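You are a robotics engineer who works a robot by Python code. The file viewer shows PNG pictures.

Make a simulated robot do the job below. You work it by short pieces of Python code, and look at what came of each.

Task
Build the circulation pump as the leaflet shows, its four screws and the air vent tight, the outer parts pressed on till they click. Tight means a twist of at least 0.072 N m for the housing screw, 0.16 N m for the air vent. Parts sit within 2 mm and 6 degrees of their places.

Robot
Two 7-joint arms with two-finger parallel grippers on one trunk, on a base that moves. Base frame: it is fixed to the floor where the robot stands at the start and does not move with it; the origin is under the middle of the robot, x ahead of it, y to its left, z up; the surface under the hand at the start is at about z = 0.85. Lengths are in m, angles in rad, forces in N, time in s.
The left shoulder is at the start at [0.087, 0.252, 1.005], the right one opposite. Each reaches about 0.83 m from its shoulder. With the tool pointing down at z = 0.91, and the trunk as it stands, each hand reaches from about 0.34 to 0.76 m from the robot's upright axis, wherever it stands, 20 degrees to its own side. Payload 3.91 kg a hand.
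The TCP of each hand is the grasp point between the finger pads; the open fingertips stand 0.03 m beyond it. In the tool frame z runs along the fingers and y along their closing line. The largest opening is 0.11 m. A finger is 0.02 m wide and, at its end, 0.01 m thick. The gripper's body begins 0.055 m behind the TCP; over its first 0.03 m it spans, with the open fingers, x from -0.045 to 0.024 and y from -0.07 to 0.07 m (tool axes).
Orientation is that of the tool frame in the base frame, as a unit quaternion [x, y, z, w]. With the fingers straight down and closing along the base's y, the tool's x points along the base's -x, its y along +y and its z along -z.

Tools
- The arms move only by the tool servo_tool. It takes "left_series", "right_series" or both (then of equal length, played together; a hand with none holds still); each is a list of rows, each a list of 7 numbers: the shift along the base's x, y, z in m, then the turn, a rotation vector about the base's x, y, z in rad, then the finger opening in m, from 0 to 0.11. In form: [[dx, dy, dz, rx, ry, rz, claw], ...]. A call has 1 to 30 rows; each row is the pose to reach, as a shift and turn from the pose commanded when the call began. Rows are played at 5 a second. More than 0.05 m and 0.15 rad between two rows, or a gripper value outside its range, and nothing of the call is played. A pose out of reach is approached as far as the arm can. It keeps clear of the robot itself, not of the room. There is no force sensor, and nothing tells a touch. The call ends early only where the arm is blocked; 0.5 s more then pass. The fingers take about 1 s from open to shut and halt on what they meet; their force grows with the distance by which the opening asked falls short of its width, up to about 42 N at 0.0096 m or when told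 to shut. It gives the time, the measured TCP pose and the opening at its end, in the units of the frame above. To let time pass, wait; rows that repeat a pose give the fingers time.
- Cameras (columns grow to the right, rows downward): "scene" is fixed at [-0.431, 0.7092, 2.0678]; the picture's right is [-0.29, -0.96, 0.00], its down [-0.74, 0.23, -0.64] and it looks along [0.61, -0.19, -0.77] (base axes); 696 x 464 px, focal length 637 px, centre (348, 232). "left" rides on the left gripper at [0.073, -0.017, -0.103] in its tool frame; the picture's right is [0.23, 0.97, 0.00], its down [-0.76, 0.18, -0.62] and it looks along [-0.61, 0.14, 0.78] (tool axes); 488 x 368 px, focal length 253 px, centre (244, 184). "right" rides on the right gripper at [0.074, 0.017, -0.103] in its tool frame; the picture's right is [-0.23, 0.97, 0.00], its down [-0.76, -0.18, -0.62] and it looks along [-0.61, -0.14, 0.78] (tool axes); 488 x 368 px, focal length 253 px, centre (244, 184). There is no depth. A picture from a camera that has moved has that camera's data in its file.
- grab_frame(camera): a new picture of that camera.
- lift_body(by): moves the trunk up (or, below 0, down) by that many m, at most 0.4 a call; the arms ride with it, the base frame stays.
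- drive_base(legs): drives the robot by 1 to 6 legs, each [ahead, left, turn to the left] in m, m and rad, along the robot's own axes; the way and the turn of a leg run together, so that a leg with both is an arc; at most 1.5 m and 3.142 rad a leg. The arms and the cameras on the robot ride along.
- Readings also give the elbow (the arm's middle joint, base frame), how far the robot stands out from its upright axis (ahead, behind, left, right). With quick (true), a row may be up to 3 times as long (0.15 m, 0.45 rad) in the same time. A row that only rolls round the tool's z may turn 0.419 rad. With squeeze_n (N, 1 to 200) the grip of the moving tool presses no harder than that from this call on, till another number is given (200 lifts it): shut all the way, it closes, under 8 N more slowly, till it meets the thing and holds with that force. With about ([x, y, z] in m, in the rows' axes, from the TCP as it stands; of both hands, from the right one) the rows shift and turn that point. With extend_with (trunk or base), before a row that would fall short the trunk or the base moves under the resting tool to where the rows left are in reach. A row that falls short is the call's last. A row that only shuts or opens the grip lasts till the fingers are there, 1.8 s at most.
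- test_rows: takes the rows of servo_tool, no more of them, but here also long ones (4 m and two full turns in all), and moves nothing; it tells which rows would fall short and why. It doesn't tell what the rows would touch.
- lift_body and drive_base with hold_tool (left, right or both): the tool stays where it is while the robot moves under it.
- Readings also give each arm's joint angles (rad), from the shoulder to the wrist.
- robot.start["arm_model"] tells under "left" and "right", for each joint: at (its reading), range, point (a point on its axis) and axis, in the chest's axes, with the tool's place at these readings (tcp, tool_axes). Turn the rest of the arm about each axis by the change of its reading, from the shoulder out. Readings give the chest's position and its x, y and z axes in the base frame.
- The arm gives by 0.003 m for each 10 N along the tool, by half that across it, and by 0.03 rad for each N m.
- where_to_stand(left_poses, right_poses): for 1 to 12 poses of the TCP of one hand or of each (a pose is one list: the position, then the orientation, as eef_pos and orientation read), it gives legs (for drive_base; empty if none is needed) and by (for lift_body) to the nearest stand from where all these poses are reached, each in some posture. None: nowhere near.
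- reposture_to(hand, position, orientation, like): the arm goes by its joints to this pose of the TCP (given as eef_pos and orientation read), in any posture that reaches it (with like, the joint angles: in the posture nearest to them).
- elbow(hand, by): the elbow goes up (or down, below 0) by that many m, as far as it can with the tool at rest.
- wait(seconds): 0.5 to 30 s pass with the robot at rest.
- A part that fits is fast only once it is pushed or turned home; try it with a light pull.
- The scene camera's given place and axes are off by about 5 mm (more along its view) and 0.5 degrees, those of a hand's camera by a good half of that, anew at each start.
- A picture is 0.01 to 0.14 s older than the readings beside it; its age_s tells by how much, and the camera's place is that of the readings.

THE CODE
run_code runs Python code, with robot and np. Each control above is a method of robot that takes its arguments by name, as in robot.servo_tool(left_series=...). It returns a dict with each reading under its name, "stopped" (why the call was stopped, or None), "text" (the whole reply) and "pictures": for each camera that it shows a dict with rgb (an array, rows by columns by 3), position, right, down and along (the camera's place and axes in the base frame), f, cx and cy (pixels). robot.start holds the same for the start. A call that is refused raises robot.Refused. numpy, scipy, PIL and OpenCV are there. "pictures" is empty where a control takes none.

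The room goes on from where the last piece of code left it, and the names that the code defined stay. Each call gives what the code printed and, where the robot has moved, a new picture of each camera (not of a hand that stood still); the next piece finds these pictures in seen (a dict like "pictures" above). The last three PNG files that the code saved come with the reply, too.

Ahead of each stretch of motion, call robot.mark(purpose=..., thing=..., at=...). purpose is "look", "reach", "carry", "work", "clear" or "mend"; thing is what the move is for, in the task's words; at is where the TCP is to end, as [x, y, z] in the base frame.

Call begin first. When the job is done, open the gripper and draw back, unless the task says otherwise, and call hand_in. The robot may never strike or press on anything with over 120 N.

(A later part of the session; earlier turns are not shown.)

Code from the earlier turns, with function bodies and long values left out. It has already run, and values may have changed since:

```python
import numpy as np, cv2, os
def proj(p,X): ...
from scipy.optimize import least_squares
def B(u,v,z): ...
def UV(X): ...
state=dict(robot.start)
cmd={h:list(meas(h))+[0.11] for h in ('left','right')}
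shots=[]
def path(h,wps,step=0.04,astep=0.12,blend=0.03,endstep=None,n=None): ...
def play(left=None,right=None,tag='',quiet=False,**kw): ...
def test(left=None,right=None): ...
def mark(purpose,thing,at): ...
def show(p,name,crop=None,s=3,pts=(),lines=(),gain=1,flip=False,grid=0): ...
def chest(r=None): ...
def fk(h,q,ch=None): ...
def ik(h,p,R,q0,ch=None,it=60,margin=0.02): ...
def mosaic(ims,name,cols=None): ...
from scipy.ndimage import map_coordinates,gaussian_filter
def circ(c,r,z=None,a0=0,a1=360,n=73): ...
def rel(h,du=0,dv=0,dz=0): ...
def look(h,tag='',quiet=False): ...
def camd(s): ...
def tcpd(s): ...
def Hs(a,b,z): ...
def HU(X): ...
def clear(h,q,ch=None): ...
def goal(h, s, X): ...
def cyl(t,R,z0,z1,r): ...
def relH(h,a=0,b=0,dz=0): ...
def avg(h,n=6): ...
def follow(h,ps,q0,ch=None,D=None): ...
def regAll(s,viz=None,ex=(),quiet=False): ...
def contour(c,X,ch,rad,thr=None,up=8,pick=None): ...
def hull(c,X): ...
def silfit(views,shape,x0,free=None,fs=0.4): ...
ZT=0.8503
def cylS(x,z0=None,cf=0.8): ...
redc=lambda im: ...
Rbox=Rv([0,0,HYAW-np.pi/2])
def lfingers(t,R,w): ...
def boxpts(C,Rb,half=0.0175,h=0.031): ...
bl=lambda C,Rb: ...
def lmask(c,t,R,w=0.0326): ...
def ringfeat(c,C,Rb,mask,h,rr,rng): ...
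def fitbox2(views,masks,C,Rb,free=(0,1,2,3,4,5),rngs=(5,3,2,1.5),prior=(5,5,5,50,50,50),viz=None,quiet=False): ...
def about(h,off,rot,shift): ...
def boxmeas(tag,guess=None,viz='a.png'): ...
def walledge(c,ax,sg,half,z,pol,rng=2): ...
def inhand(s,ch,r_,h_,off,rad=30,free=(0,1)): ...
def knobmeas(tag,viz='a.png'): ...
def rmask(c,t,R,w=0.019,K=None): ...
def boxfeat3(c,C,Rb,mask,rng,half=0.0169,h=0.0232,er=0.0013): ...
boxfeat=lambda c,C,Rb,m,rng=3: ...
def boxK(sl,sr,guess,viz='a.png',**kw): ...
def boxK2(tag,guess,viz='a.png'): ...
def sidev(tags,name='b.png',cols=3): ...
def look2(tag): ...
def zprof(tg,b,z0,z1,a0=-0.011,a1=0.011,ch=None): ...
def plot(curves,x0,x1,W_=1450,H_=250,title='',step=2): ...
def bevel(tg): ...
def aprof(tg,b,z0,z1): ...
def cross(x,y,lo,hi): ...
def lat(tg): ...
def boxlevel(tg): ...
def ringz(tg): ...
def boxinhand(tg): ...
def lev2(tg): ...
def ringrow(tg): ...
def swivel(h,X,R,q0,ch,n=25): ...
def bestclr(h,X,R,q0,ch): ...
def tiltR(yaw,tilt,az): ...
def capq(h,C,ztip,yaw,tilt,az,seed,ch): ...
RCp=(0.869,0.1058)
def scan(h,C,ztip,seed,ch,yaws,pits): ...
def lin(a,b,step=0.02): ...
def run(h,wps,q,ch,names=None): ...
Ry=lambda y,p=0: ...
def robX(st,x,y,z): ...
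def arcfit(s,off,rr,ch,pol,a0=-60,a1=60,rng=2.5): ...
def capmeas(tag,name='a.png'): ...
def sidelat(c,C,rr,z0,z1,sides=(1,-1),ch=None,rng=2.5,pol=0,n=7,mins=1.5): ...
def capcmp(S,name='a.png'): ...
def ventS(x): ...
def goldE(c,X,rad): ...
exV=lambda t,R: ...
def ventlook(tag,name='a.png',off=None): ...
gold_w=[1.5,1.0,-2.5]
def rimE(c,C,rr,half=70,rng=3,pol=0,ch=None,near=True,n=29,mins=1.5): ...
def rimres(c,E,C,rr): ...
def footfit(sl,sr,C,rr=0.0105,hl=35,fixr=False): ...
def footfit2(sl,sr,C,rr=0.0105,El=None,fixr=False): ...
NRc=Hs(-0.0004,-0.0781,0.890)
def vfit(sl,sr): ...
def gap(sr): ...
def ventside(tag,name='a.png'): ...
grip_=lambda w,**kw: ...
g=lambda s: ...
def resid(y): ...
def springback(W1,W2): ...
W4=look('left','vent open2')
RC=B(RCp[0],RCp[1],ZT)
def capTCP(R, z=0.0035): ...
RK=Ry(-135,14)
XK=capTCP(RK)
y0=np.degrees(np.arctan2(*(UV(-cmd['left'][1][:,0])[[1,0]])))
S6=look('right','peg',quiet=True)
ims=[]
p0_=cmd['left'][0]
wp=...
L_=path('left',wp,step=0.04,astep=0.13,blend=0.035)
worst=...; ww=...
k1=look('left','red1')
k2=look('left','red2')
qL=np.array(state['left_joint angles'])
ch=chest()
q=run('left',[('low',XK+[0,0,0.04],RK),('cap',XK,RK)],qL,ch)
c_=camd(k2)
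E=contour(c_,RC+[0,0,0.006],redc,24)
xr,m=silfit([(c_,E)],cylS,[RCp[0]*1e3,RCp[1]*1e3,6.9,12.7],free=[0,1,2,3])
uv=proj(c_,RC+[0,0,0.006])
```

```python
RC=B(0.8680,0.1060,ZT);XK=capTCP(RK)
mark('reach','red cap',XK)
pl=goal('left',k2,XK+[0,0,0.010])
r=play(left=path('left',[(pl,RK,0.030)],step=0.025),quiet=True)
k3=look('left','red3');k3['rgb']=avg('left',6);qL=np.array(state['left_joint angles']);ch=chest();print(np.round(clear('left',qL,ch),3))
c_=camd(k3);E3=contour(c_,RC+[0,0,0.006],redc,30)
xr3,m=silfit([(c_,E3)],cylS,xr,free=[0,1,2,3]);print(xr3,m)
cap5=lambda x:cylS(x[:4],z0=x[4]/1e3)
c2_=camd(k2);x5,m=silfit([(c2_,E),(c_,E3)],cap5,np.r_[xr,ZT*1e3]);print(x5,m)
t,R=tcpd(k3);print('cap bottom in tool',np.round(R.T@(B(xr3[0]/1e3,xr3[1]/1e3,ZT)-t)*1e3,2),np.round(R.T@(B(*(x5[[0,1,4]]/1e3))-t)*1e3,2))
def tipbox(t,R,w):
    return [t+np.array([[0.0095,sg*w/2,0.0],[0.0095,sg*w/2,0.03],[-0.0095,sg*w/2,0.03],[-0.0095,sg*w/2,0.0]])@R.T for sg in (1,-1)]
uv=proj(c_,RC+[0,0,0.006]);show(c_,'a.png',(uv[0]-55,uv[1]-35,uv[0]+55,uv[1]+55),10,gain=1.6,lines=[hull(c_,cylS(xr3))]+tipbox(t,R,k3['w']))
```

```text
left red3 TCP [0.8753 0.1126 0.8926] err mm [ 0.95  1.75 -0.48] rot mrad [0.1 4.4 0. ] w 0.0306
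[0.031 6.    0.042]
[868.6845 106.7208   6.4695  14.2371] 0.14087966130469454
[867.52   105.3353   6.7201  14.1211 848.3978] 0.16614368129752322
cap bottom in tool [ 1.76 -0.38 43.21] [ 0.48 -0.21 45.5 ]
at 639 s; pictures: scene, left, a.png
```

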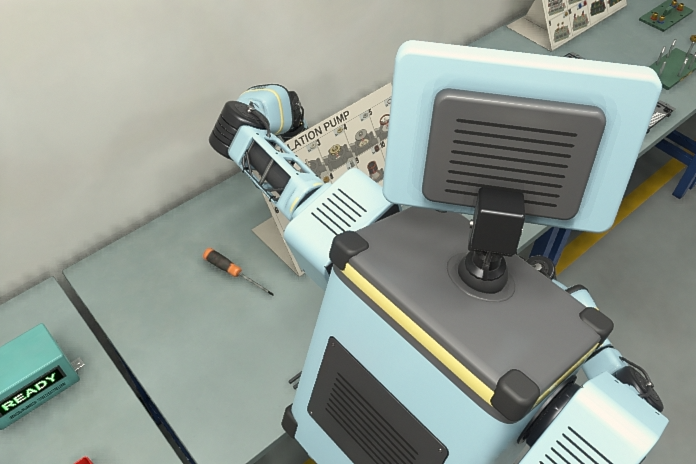

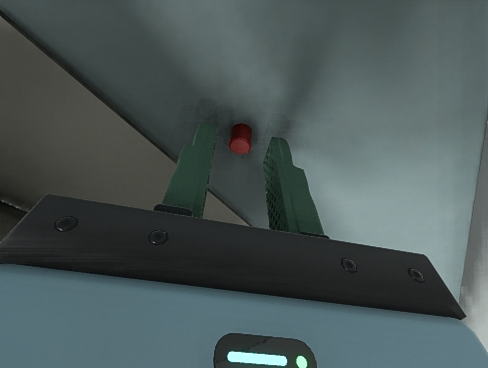

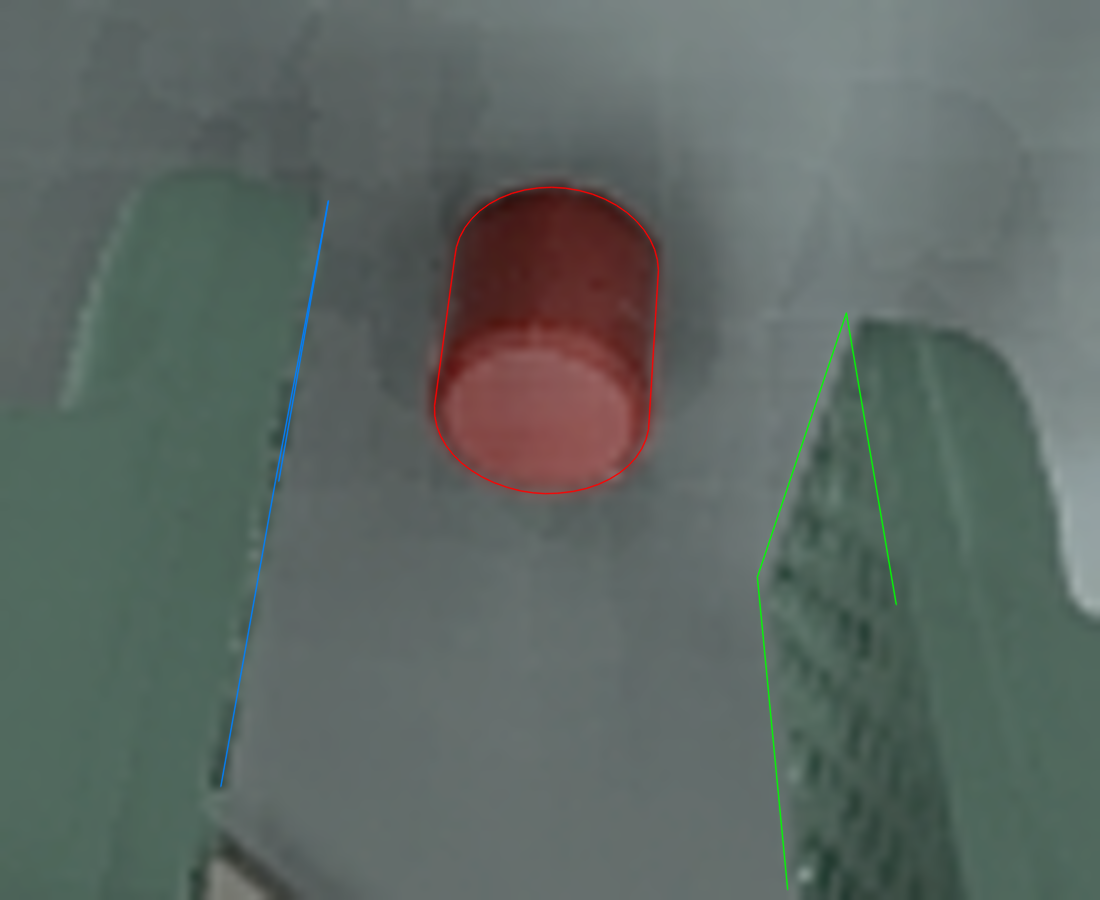

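```python
pl=rel('left',-0.0025,-0.0025,-0.0097)
mark('reach','red cap',pl)
r=play(left=path('left',[(pl,RK,0.026)],step=0.008),quiet=True)
k4=look('left','red4');k4['rgb']=avg('left',6)
r=grip_(0.0,squeeze_n=25)
k5=look('left','red grip');k5['rgb']=avg('left',6);qL=np.array(state['left_joint angles']);print(np.round(clear('left',qL,chest()),3))
ims=[]
for s in (k4,k5):
    c_=camd(s);t,R=tcpd(s);uv=proj(c_,t+R@[0,0,0.028]);ims.append(show(c_,None,(uv[0]-38,uv[1]-38,uv[0]+38,uv[1]+38),10,gain=1.7,lines=[hull(c_,cap5(x5))]+tipbox(t,R,s['w'])))
mosaic(ims,'a.png')
```

```text
left red4 TCP [0.8726 0.1113 0.8833] err mm [ 0.7   2.91 -0.1 ] rot mrad [0.6 4.5 1.5] w 0.0266
left red grip TCP [0.8727 0.1112 0.8834] err mm [0.8  2.86 0.  ] rot mrad [0.5 4.4 1.5] w 0.0128
[0.026 6.    0.045]
at 641 s; pictures: scene, left, a.png
```

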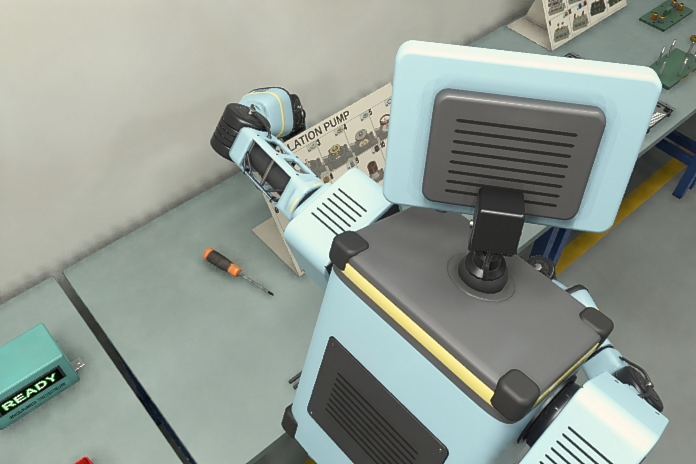

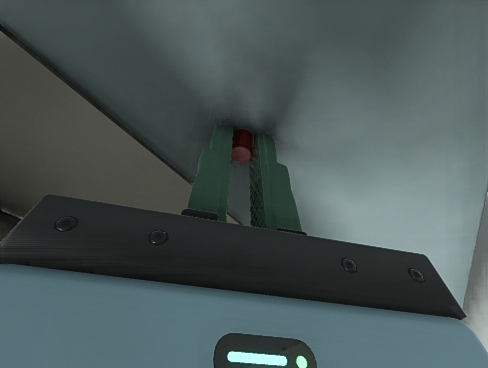

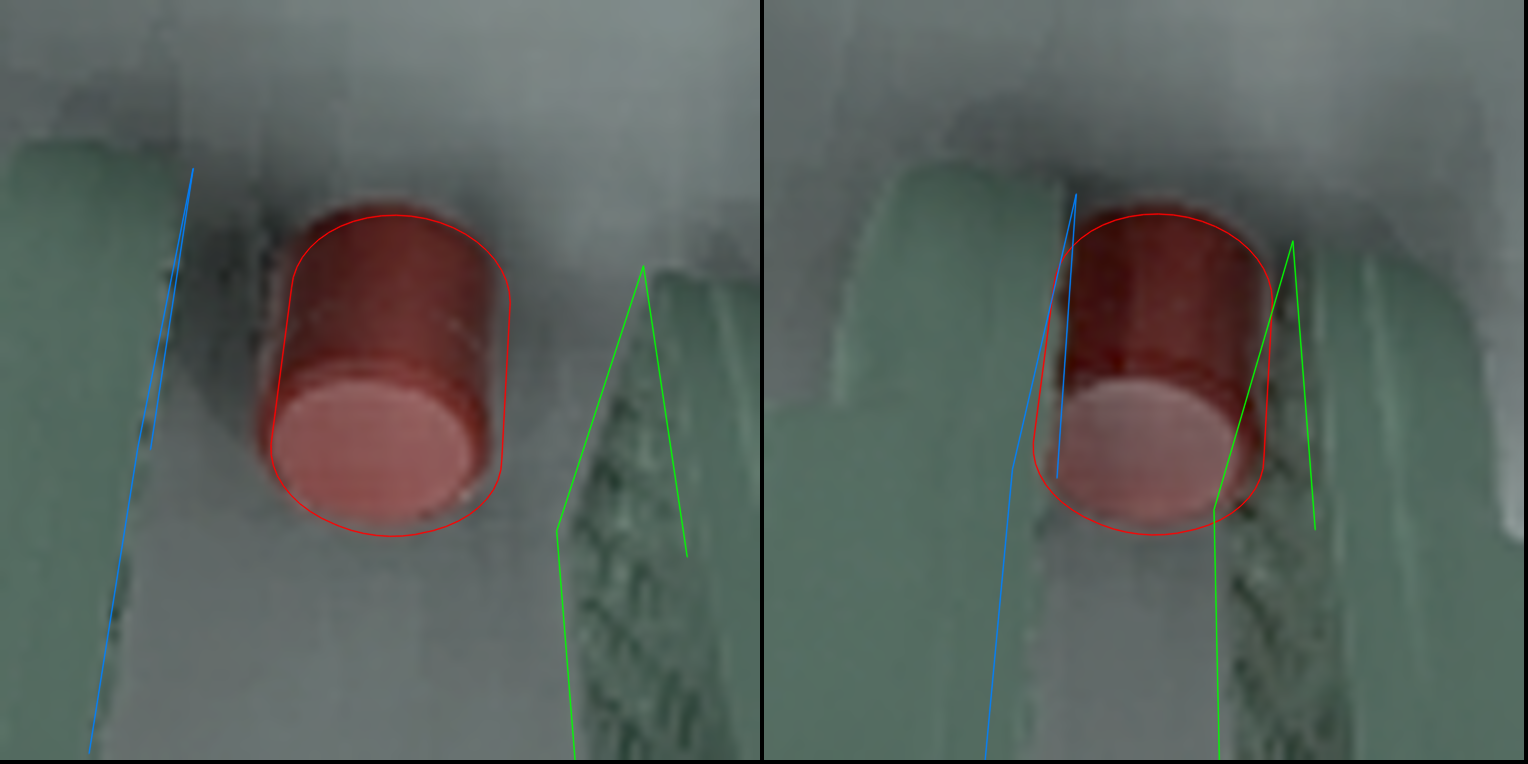

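```python
t,R=tcpd(k5);axR=R.T@np.array([0,0,1.]);offR=np.array([-0.0003,0.0,0.0356]);print(axR,R.T@(B(*(x5[[0,1,4]]/1e3))-t))
RP=Ry(-175,14);PEG=np.r_[NRc[:2],0.9335];TP=PEG+[0,0,0.020]-RP@offR
wp=[(rel('left',0.002,0.002,0.06),RK,None),(B(0.874,0.110,1.08),RK,None),(B(0.866,0.108,1.18),RK,None),(B(0.79,0.09,1.21),Ry(-150,14),None),(B(0.68,0.06,1.19),Ry(-165,14),None),(B(0.565,0.075,1.085),RP,None),(TP+[0,0,0.045],RP,None),(TP,RP,None)]
L_=path('left',wp,step=0.038,astep=0.13,blend=0.035,endstep=0.006);print(len(L_))
q=qL.copy();ch=chest();out=[]
for X,R_,w in L_:
    q,e=ik('left',X,R_,q,ch);cl=clear('left',q,ch);out.append((cl[0],cl[2],e,q[6],q[3]))
out=np.array(out);print(np.round(out.T,3),np.round(q,2));test(left=L_)
```

```text
[-0.2446 -0.0035 -0.9696] [0.001  0.0006 0.0359]
24
[[0.031 0.046 0.059 0.046 0.043 0.056 0.069 0.074 0.073 0.066 0.063 0.064 0.076 0.093 0.107 0.099 0.094 0.101 0.114 0.127 0.127 0.119 0.114 0.111]
 [0.046 0.045 0.045 0.044 0.044 0.045 0.048 0.051 0.064 0.088 0.115 0.145 0.176 0.206 0.229 0.231 0.233 0.234 0.235 0.239 0.241 0.241 0.241 0.241]
 [0.    0.    0.    0.    0.    0.    0.    0.    0.    0.    0.    0.    0.    0.    0.    0.    0.    0.    0.    0.    0.    0.    0.    0.   ]
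 [1.692 1.704 1.718 1.733 1.747 1.761 1.775 1.786 1.781 1.766 1.761 1.776 1.795 1.818 1.852 1.893 1.939 1.999 2.09  2.206 2.279 2.305 2.32  2.328]
 [1.238 1.276 1.306 1.32  1.32  1.309 1.29  1.264 1.288 1.372 1.466 1.568 1.662 1.757 1.865 1.972 2.067 2.155 2.247 2.334 2.368 2.368 2.364 2.362]] [-0.05  2.12 -0.06  2.36 -1.26  0.71  2.33]
every row is in reach
at 641 s; pictures: scene
```

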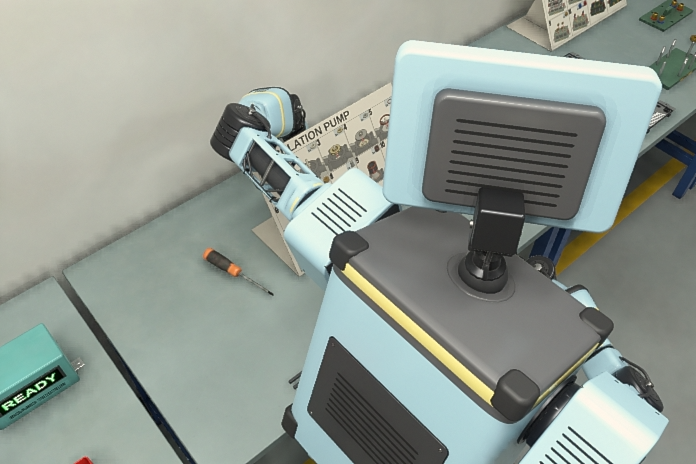

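```python
mark('carry','red cap',TP)
r=play(left=L_)
offR=np.array([0.0005,0.0,0.0357]);red_w=[3,-1.5,-1.5]
def capring(t,R,o,h,rr,n=49):
    z=R@axR;x=np.cross(R[:,1],z);x/=np.linalg.norm(x);y=np.cross(z,x);a=np.linspace(0,2*np.pi,n)
    return t+R@o+z*h+rr*(np.outer(np.cos(a),x)+np.outer(np.sin(a),y))
def redlook(tag,name='a.png'):
    sl,sr=look('left',tag,quiet=True),look('right',tag,quiet=True);sl['rgb']=avg('left',8);sr['rgb']=avg('right',8);t,R=sl['_t'],sl['_R']
    ex_=[boxpts(Hs(0,0,.948),Rbox,h=0.04),cyl(NRc,np.eye(3),0,0.06,0.015)]
    regAll(sl,ex=ex_);t,R=tcpd(sl);regAll(sr,ex=ex_+lfingers(t,R,sl['w'])[:2],quiet=True)
    K=t+R@offR;print('cap bottom H',np.round(HU(K)*1e3,2),'axis',np.round(UV(R@axR)*1e3,1),'ez',round((t-cmd['left'][0])[2]*1e3,2),'w',sl['w'])
    ims=[]
    for c_,hw,k in ((camd(sl),31,12),(camd(sr),27,14)):
        uv=proj(c_,PEG+[0,0,0.010]);y0_=max(uv[1]-hw,0);ims.append(show(c_,None,(uv[0]-hw,y0_,uv[0]+hw,y0_+2*hw),k,gain=1.5,lines=[capring(t,R,offR,0,0.0067),capring(t,R,offR,0.014,0.0063),circ(PEG,0.0039),circ(PEG+[0,0,0.0075],0.0035)]))
    mosaic(ims,name);return sl,sr,K
sl,sr,K=redlook('red over')
```

```text
left t 646.2 uvz [0.4983 0.1002 0.9903] err mm [0.9  1.41 2.33] rot err [-0.0044 -0.0011  0.0036] w 0.0128 q [-0.038, 2.08, -0.056, 2.367, -1.297, 0.749, 2.351]
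reg red over d [ 0.39 -0.68 -0.7 ] [-1.44 -0.5  -0.44] sd [0.19 0.16 0.18] inl 61 / 87 med 0.14 TCP H [ 10.48 -76.42 989.04] tilt [ -370.1   -25.4 -3030.2]
cap bottom H [  2.42 -77.44 954.27] axis [ -4.7   8.9 999.9] ez 1.07 w 0.0128
at 646 s; pictures: scene, left, a.png
```

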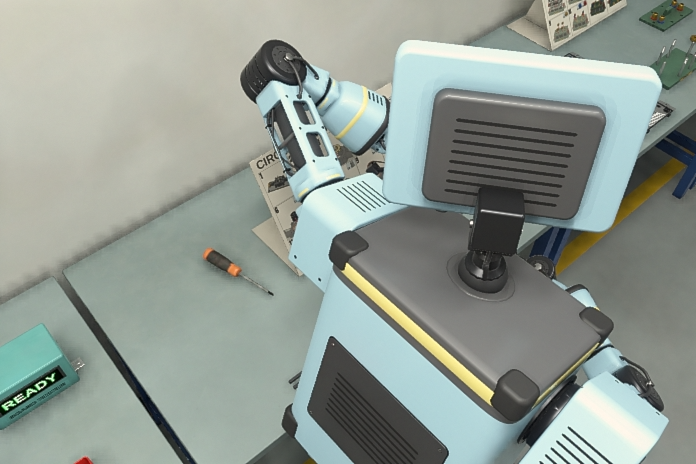

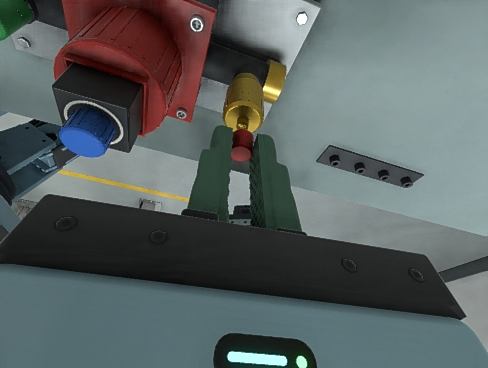

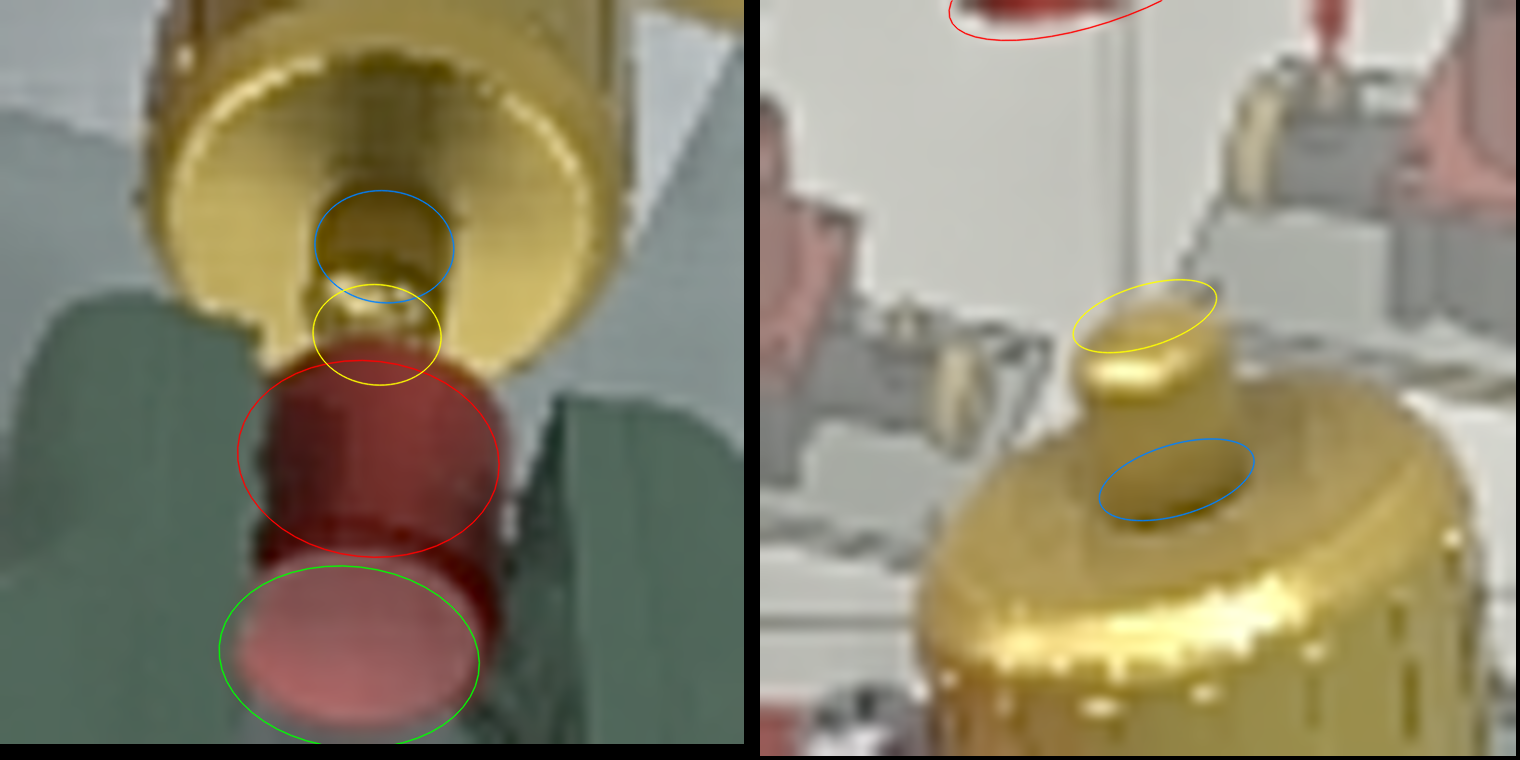

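```python
offR=np.array([0.0016,0.0003,0.0352])
tgt=relH('left',-0.0036,-0.0005,-0.0100)
mark('carry','red cap',tgt)
r=play(left=path('left',[(tgt,None,None)],step=0.004),quiet=True)
sl,sr,K=redlook('red over2','b.png')
def pairfit(sl,sr,C,rr,ch,pol,hl=50,hr=70,side=(0.001,0.005),fixr=True,rng=2.5):
    cl,cr=camd(sl),camd(sr);C=C.copy()
    for it in range(4):
        g=rng if it<2 else 1.3
        El=rimE(cl,C,rr,hl,g,pol,ch);Er=rimE(cr,C,rr,hr,g,pol,ch)
        def res(y):
            X=y[:3]/1e3;r_=rr if fixr else y[3]/1e3
            return np.r_[rimres(cl,El,X,r_),rimres(cr,Er,X,r_)*0.5]
        f=least_squares(res,np.r_[C*1e3,rr*1e3],loss='cauchy',f_scale=0.2);C=f.x[:3]/1e3;rr=rr if fixr else f.x[3]/1e3
    return C,rr,np.median(np.abs(f.fun)),El,Er
C,rr,m,El,Er=pairfit(sl,sr,K,0.0067,red_w,-1);t,R=tcpd(sl)
print('cap',np.round(HU(C)*1e3,2),rr,round(m,2),'in tool',np.round(R.T@(C-t)*1e3,2))
cr=camd(sr);cl=camd(sl)
print('R: cap',sidelat(cr,np.r_[PEG[:2],C[2]],0.0067,C[2]+0.001,C[2]+0.004,ch=red_w,pol=-1,rng=3),'peg',sidelat(cr,PEG,0.0039,0.9375,0.9395,ch=gold_w,pol=-1),'body',sidelat(cr,PEG,0.0135,0.912,0.928,ch=gold_w,pol=-1))
print('L: body',sidelat(cl,PEG,0.0135,0.912,0.928,ch=gold_w,pol=-1))
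ims=[]
for c_,E_,hw,k in ((cl,El,27,14),(cr,Er,27,14)):
    uv=proj(c_,PEG+[0,0,0.008]);y0_=max(uv[1]-hw,0);ims.append(show(c_,None,(uv[0]-hw,y0_,uv[0]+hw,y0_+2*hw),k,gain=1.5,lines=[circ(C,rr),E_,circ(PEG,0.0039)]))
mosaic(ims,'a.png')
```

```text
reg red over2 d [ 0.67 -0.04 -0.49] [-0.83 -0.36 -0.43] sd [0.19 0.16 0.18] inl 50 / 83 med 0.37 TCP H [  5.63 -76.45 977.47] tilt [ -368.3   -22.4 -3029.6]
cap bottom H [ -1.17 -77.57 942.92] axis [  -5.7    6.7 1000. ] ez -0.5 w 0.0128
cap [ -0.86 -77.17 942.72] 0.0067 0.09 in tool [ 1.99 -0.07 35.3 ]
R: cap (array([ 7.59, -6.69]), array([-0.438,  0.899])) peg (array([ 3.52, -3.68]), array([-0.438,  0.899])) body (array([ 14.15, -13.38]), array([-0.438,  0.899]))
L: body (array([ 13.86, -13.75]), array([ 0.265, -0.964]))
at 648 s; pictures: scene, left, b.png, a.png
```

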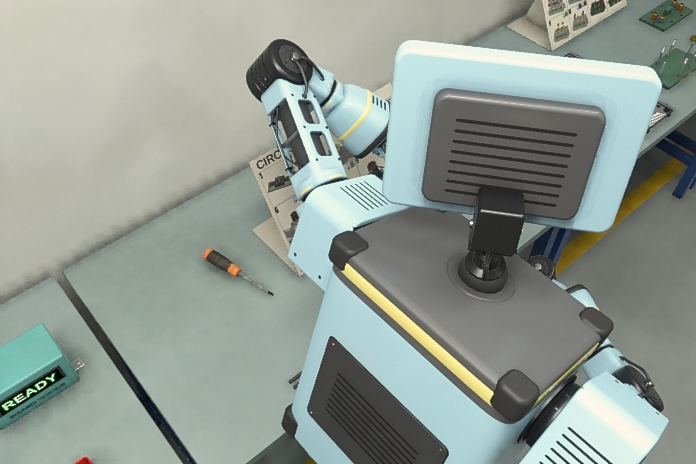

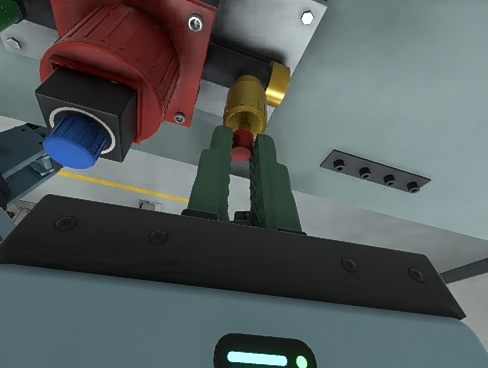

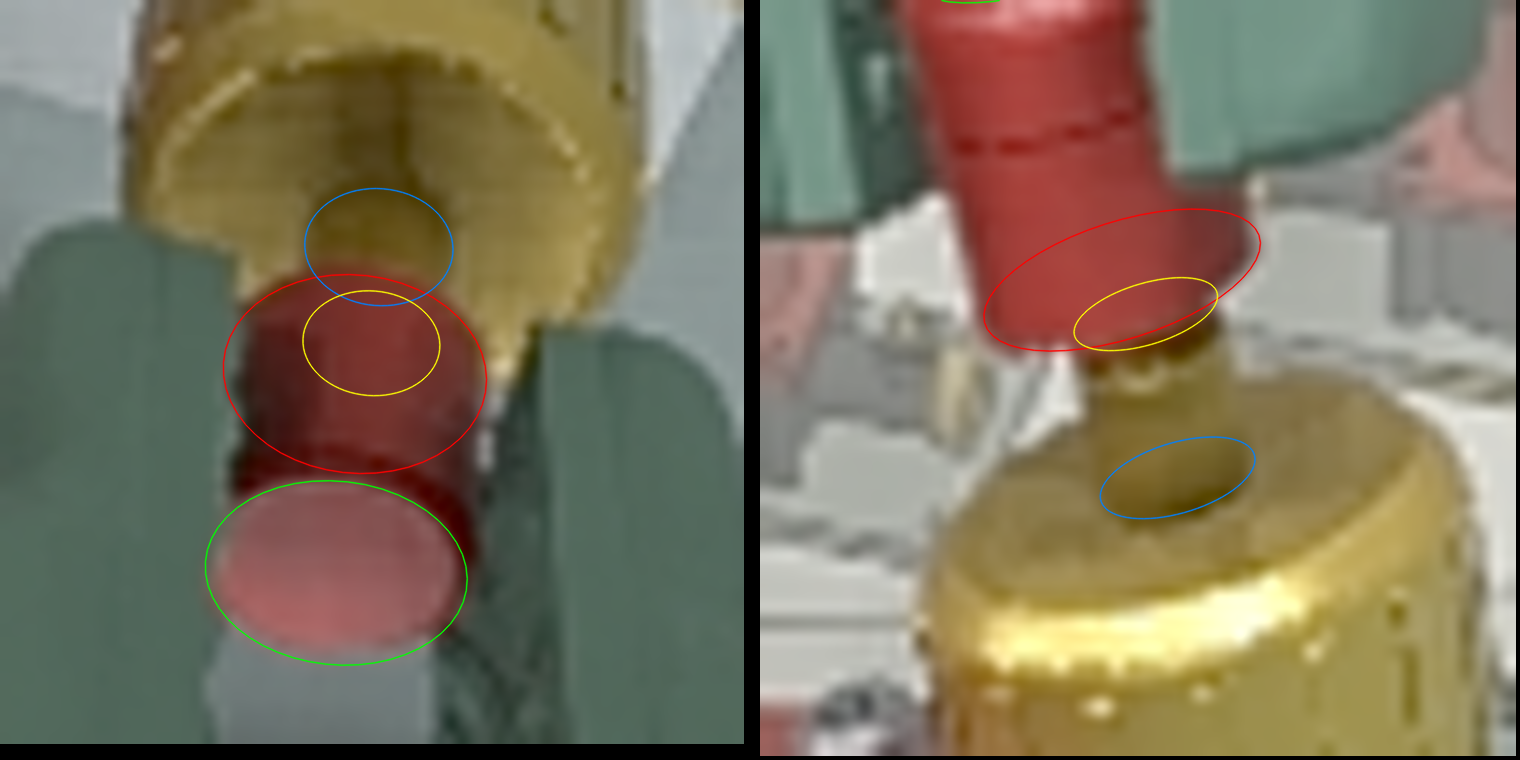

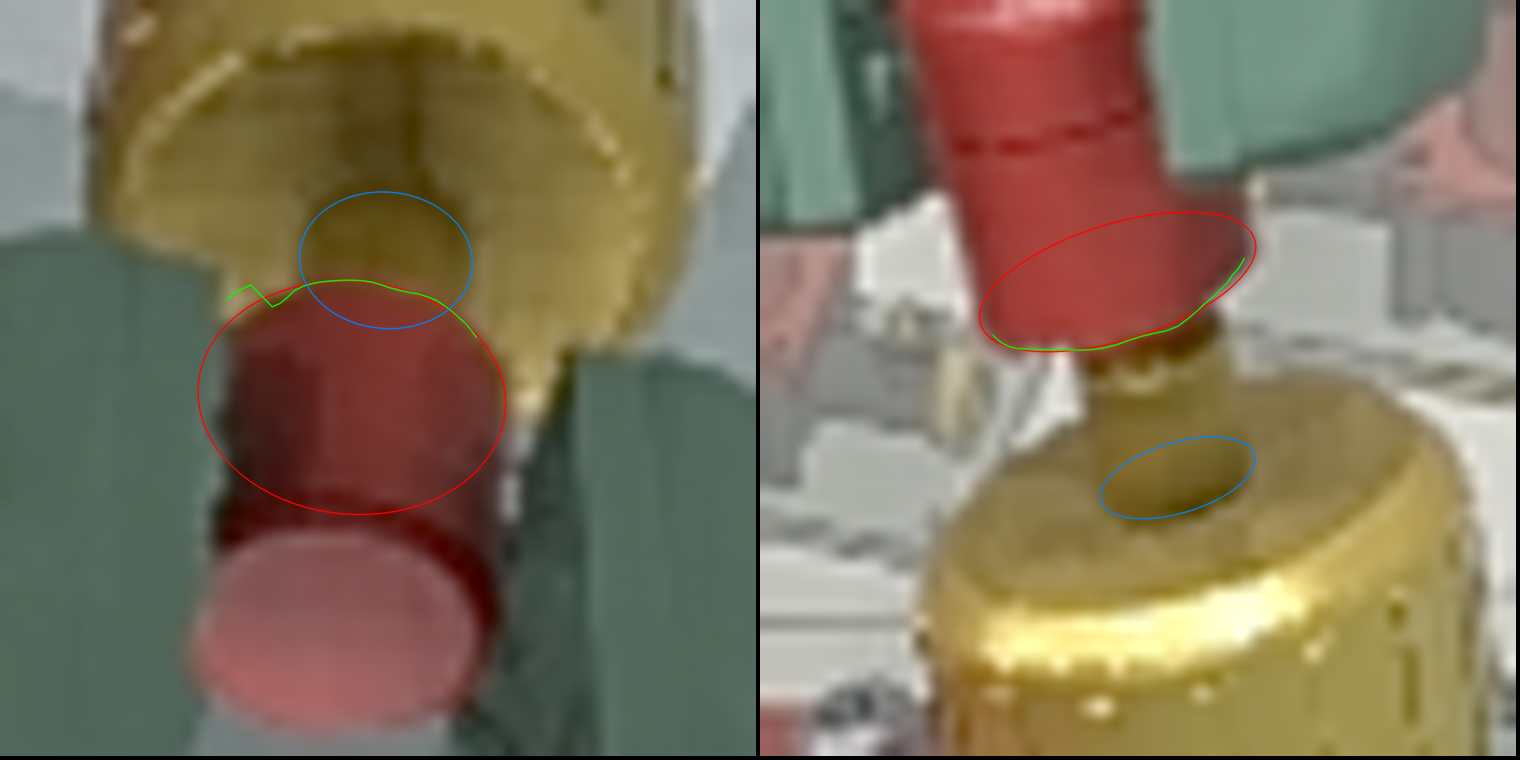

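```python
offR=np.array([0.0018,0.0002,0.0353])
tgt=relH('left',0.0004,-0.0005,-0.0062)
mark('carry','red cap',tgt)
r=play(left=path('left',[(relH('left',0.0004,-0.0005,-0.001),None,None),(tgt,None,None)],step=0.002,blend=0.0005),quiet=True)
sl,sr,K=redlook('red in1')
```

```text
reg red in1 d [ 0.63 -0.02 -0.69] [-0.06 -0.15  0.01] sd [0.18 0.16 0.17] inl 48 / 84 med 0.33 TCP H [  6.68 -77.22 971.96] tilt [ -372.4   -22.5 -3029.4]
cap bottom H [ -0.06 -78.24 937.27] axis [  -3.    7. 1000.] ez 0.19 w 0.0128
at 649 s; pictures: scene, left, a.png
```

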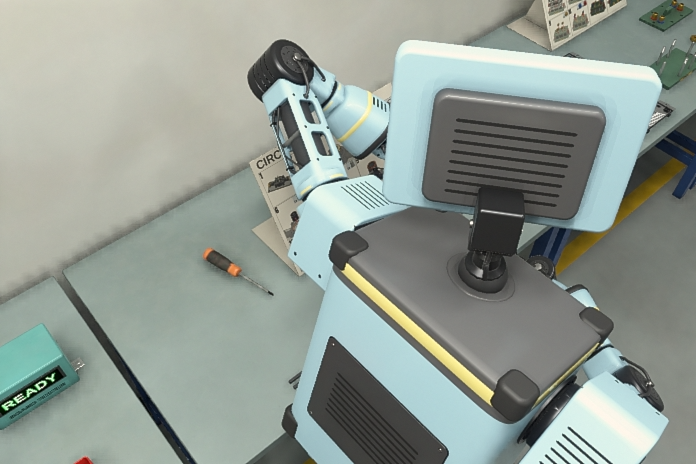

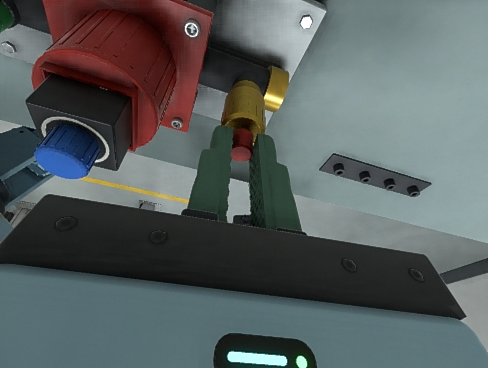

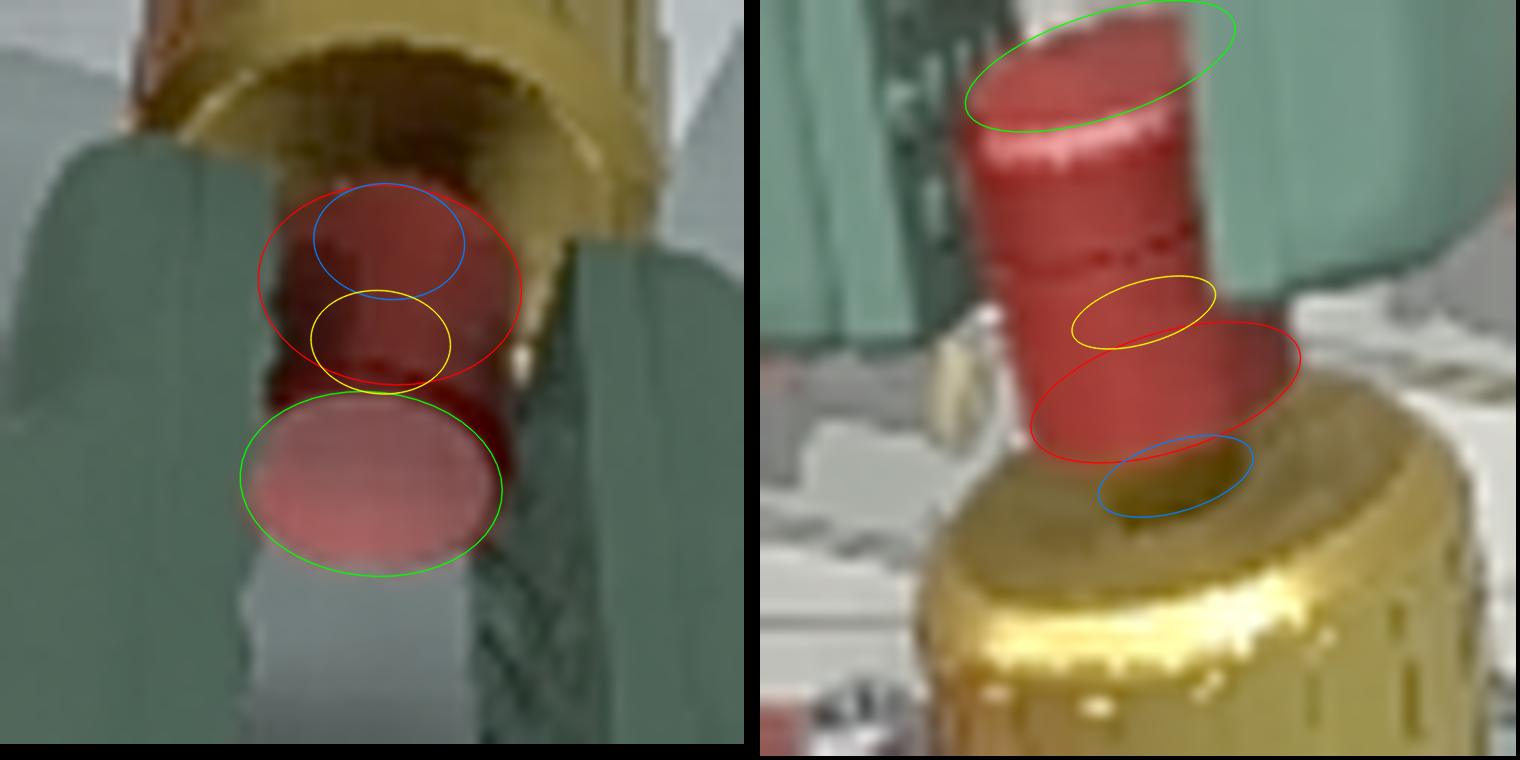

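```python
hd=B(np.cos(np.radians(-175)),np.sin(np.radians(-175)),0)
p1_=relH('left',0,0,-0.0042);tgt=p1_+hd*0.0009+[0,0,-0.008]
mark('work','red cap',tgt)
r=play(left=path('left',[(p1_,None,None),(tgt,None,None)],step=0.003,blend=0.001),quiet=True,squeeze_n=32)
sl,sr,K=redlook('red press1');P0=(sl,sr)
```

```text
reg red press1 d [ 0.12 -0.4   0.15] [-0.57 -0.15 -0.18] sd [0.18 0.15 0.16] inl 56 / 86 med 0.33 TCP H [  6.19 -77.28 965.68] tilt [ -371.7   -16.8 -3033.9]
cap bottom H [ -0.53 -78.15 930.99] axis [  -3.7    3.8 1000. ] ez 6.11 w 0.0133
at 650 s; pictures: scene, left, a.png
```

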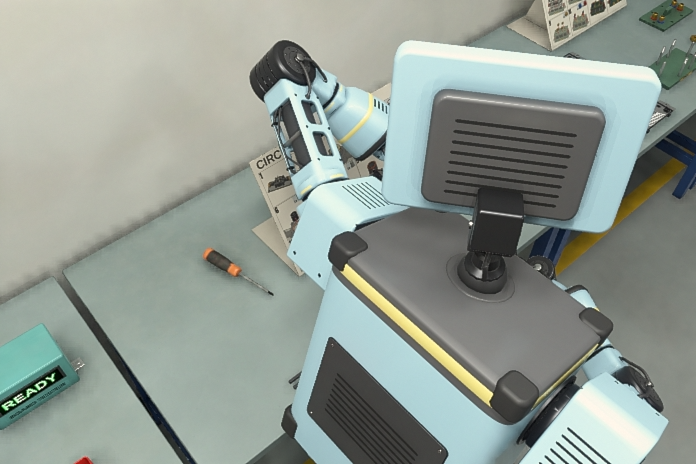

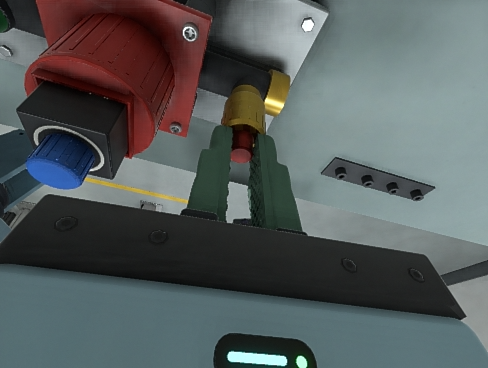

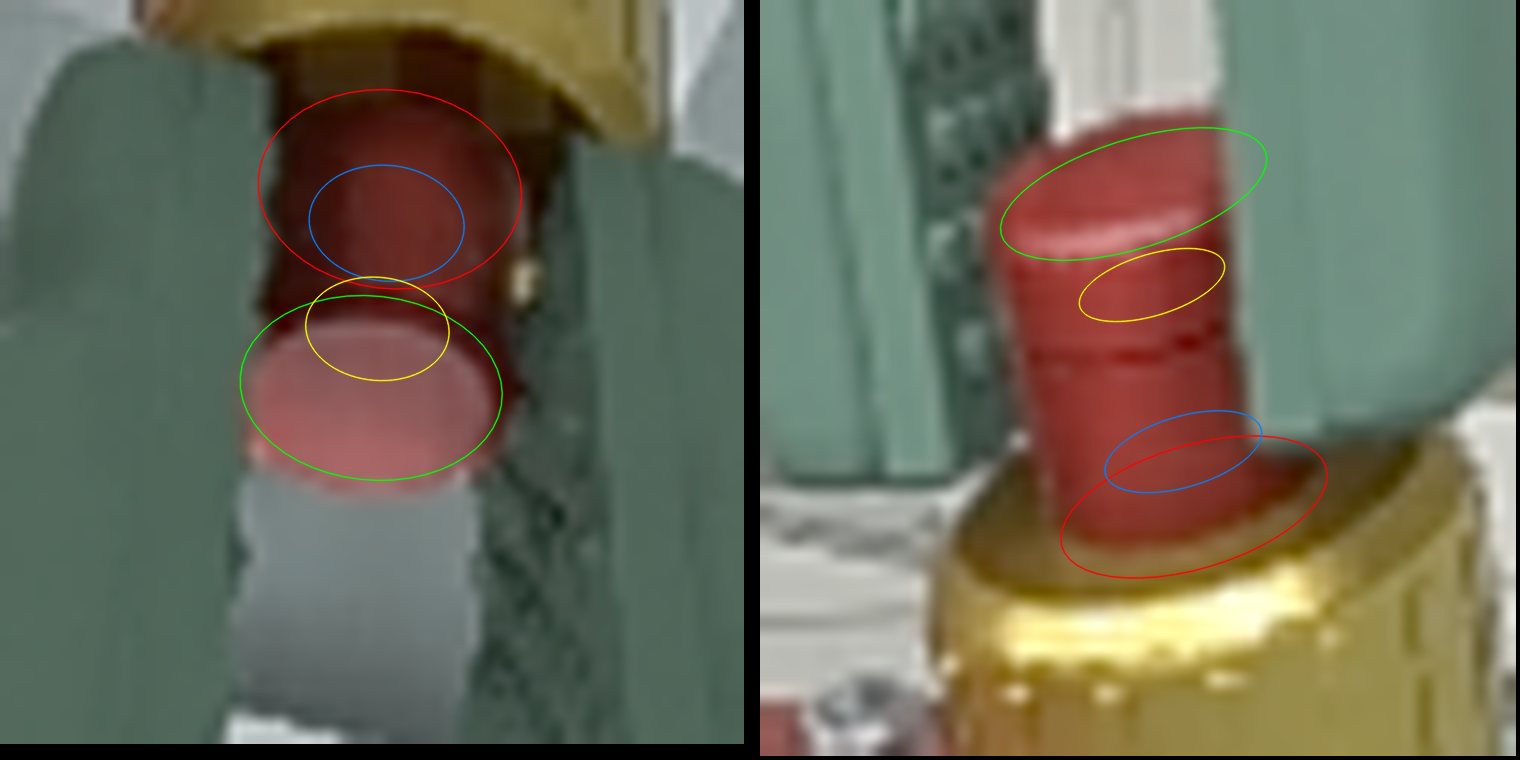

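```python
p1_=cmd['left'][0]-hd*0.0008+[0,0,0.0052]
mark('work','red cap',p1_+[0,0,0.004])
r=play(left=path('left',[(p1_,None,None)],step=0.004),quiet=True)
r=play(left=[tuple(cmd['left'])]*3,quiet=True,squeeze_n=1)
sl,sr,K=redlook('red light');P1=(sl,sr)
r=play(left=path('left',[(relH('left',0,0,0.003),None,None)],step=0.001,endstep=0.001),quiet=True)
sl,sr,K=redlook('red pull1');P2=(sl,sr)
def redcmp(S,name='b.png'):
    ims=[]
    for s in S:
        c_=camd(s);uv=proj(c_,PEG+[0,0,0.006]);ims.append(show(c_,None,(uv[0]-20,uv[1]-22,uv[0]+20,uv[1]+22),12,gain=1.5,lines=[circ(PEG,0.0067,None,150,300),circ(PEG+[0,0,0.0135],0.0067,None,-30,120)]))
    mosaic(ims,name)
redcmp([P0[1],P1[1],P2[1]])
```

```text
reg red light d [-0.22 -0.55 -0.08] [-0.7  -0.07 -0.01] sd [0.17 0.16 0.17] inl 50 / 87 med 0.38 TCP H [  6.33 -77.45 965.38] tilt [ -375.8   -13.7 -3035.9]
cap bottom H [ -0.48 -78.25 930.7 ] axis [  -1.1    2.2 1000. ] ez 0.61 w 0.0135
reg red pull1 d [ 0.97 -0.38 -0.4 ] [-0.66 -0.27 -0.41] sd [0.17 0.14 0.17] inl 58 / 92 med 0.28 TCP H [  6.74 -77.33 966.46] tilt [ -377.1   -11.  -3034.8]
cap bottom H [ -0.11 -78.07 931.8 ] axis [  -0.1    0.3 1000. ] ez -1.31 w 0.0136
at 653 s; pictures: scene, a.png, b.png
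```

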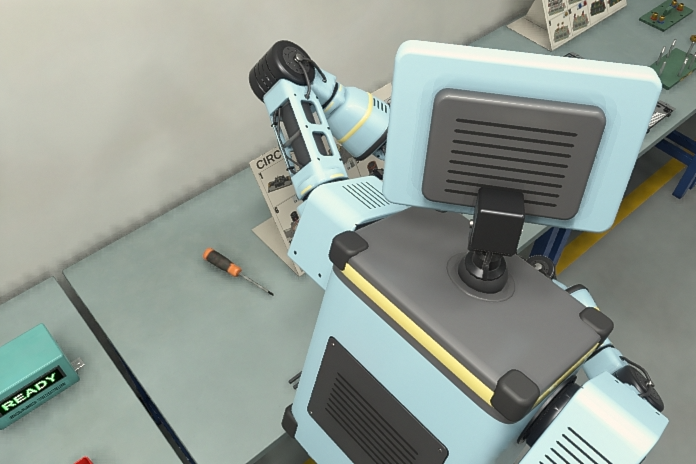

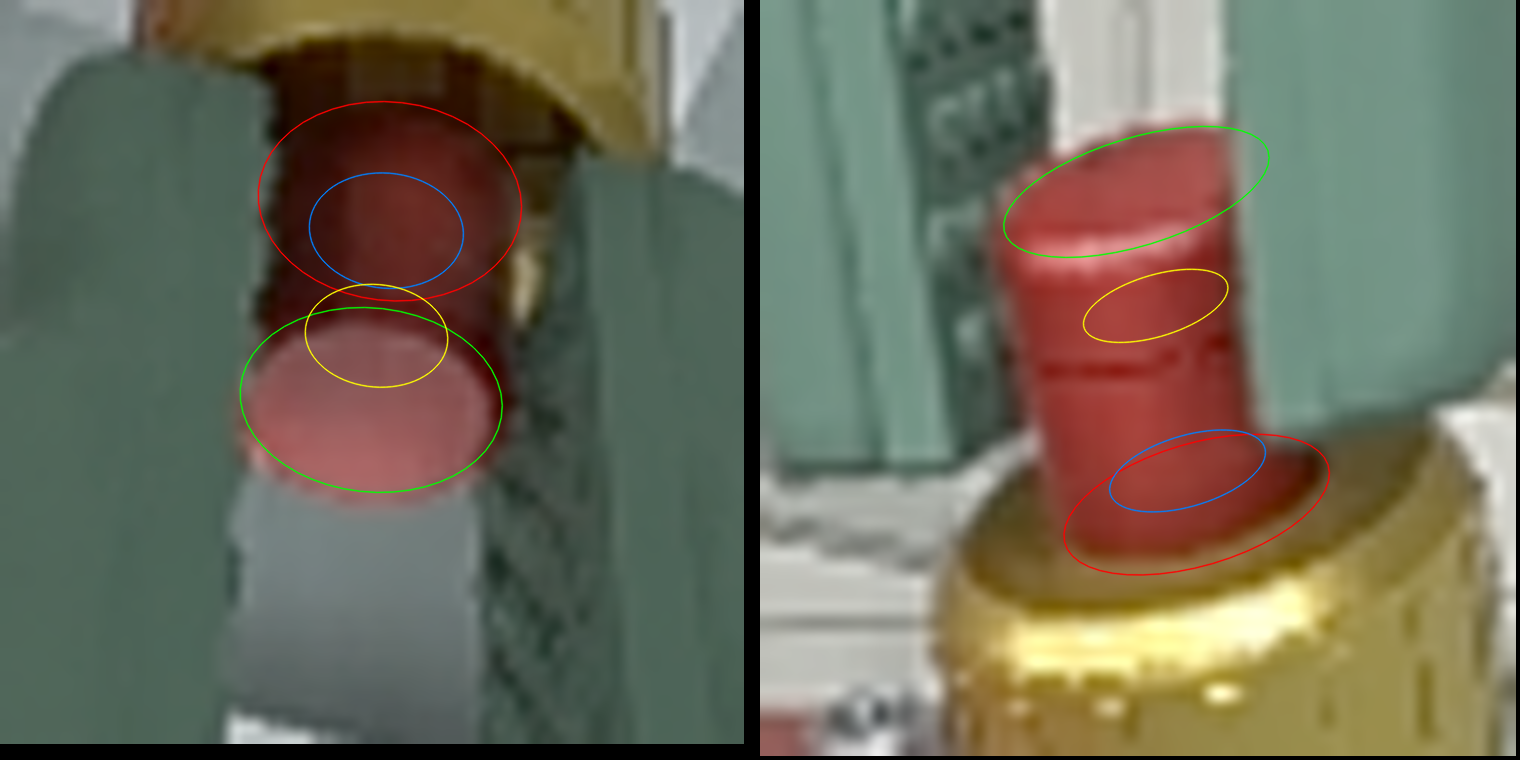

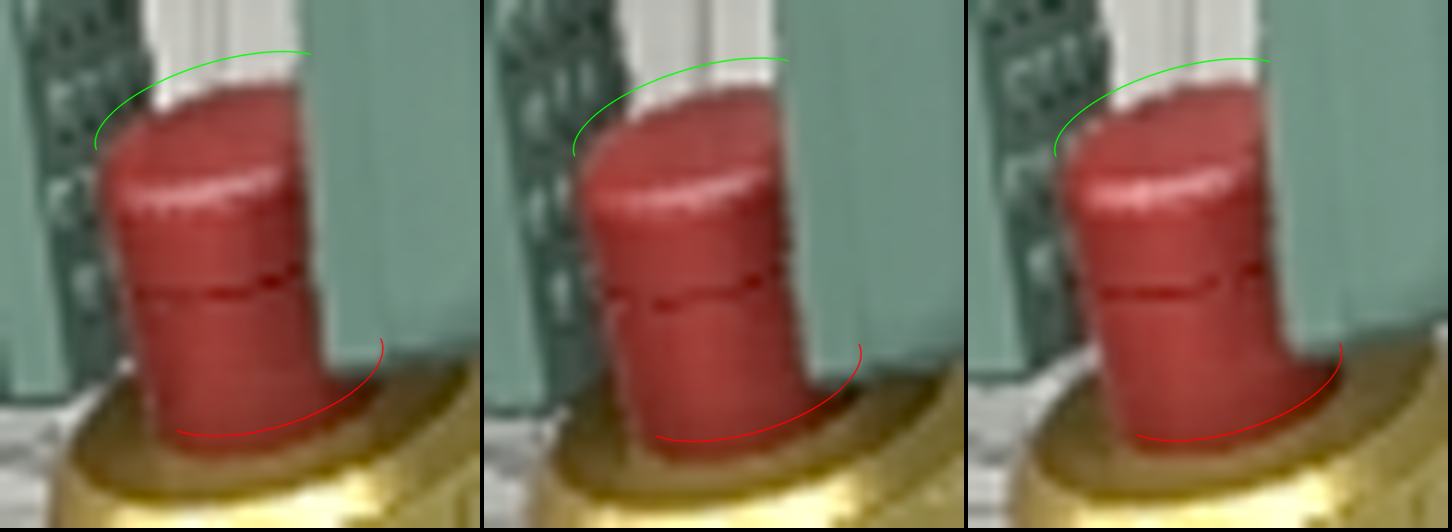

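```python
def shift(a,b,box):
    g1=cv2.GaussianBlur(a['rgb'].astype(np.float32),(0,0),0.6);g2=cv2.GaussianBlur(b['rgb'].astype(np.float32),(0,0),0.6)
    yy,xx=np.mgrid[box[1]:box[3],box[0]:box[2]]
    def res(y): return np.concatenate([(map_coordinates(g2[...,k],[yy+y[1],xx+y[0]],order=3,mode='nearest')*(1+y[2])+y[3]-g1[yy,xx,k]).ravel() for k in range(3)])
    return np.round(least_squares(res,[0.01,-0.01,0,0],loss='soft_l1',f_scale=4).x[:2],2)
c_=camd(P0[1]);uv=np.round(proj(c_,PEG+[0,0,0.006])).astype(int);x0,y0_=uv[0]-20,uv[1]-22
bx=lambda a,b,c,d:(x0+a//12,y0_+b//12,x0+c//12,y0_+d//12)
for nm,b_ in (('cap top',bx(170,60,280,240)),('cap foot',bx(180,420,290,480)),('vent',bx(120,485,400,640)),('finger L',bx(-40,350,50,440)),('finger R',bx(380,320,470,380))):
    print(nm,shift(P0[1],P1[1],b_),shift(P1[1],P2[1],b_))
print('mm per px',np.linalg.norm(PEG-c_['position'])/253*1e3)
```

```text
cap top [-0.22  0.08] [0.01 0.35]
cap foot [ 0.01 -0.02] [-0.11  0.28]
vent [-0.63  0.13] [-0.04  0.53]
finger L [-0.21  0.28] [-0.2  -1.69]
finger R [0.01 0.02] [-1.29 -0.84]
mm per px 0.7971875828572684
at 653 s; pictures: none, as the robot has not moved
```

```python
pl=rel('left',0.0,-0.03,0.135)
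mark('clear','red cap',pl)
r=grip_(0.032,squeeze_n=200)
RS2=Ry(203,-84);XS2=rel('right',-0.085,-0.012,0.055)
L_=path('left',[(rel('left',0.003,0,0.05),None,None),(pl,None,0.04)],step=0.03,blend=0.03)
R_=path('right',[(XS2,RS2,0.04)],step=0.03,n=len(L_));n=max(len(L_),len(R_));L_+=[L_[-1]]*(n-len(L_));R_+=[R_[-1]]*(n-len(R_))
test(left=L_,right=R_);print(follow('left',L_,state['left_joint angles']))
r=play(left=L_,right=R_)
fl,fr=look('left','final'),look('right','final');fl['rgb']=avg('left',10);fr['rgb']=avg('right',10)
for s,nm in ((fl,'a.png'),(fr,'b.png')):
    c_=camd(s);uv=proj(c_,Hs(0,0,0.915));y_=max(uv[1]-70,0);show(c_,nm,(uv[0]-130,y_,uv[0]+130,y_+150),6,gain=1.3)
```

```text
every row is in reach
(array([ 0.16,  2.13,  0.12,  2.25, -0.94,  1.04,  2.22]), np.float64(0.0), np.float64(0.15), np.float64(0.109))
left t 655.9 uvz [0.4951 0.0668 1.1025] err mm [ 1.06 -1.02 -0.27] rot err [-0.002  -0.0046 -0.0003] w 0.0397 q [0.143, 2.129, 0.127, 2.244, -0.946, 1.037, 2.222]
right t 655.9 uvz [0.299  0.0583 0.9696] err mm [0.27 0.87 0.25] rot err [-0.0047 -0.0019 -0.0028] w 0.04 q [1.042, 0.276, -1.18, 1.614, -1.028, 0.841, -1.339]
left final TCP [0.4952 0.0675 1.1018] err mm [ 1.2  -0.35 -0.97] rot mrad [-2.3 -1.8 -0.7] w 0.0397
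right final TCP [0.2987 0.0584 0.9701] err mm [-0.09  1.03  0.76] rot mrad [-5.3  0.4 -3.7] w 0.04
at 656 s; pictures: scene, right, left, a.png, b.png
```

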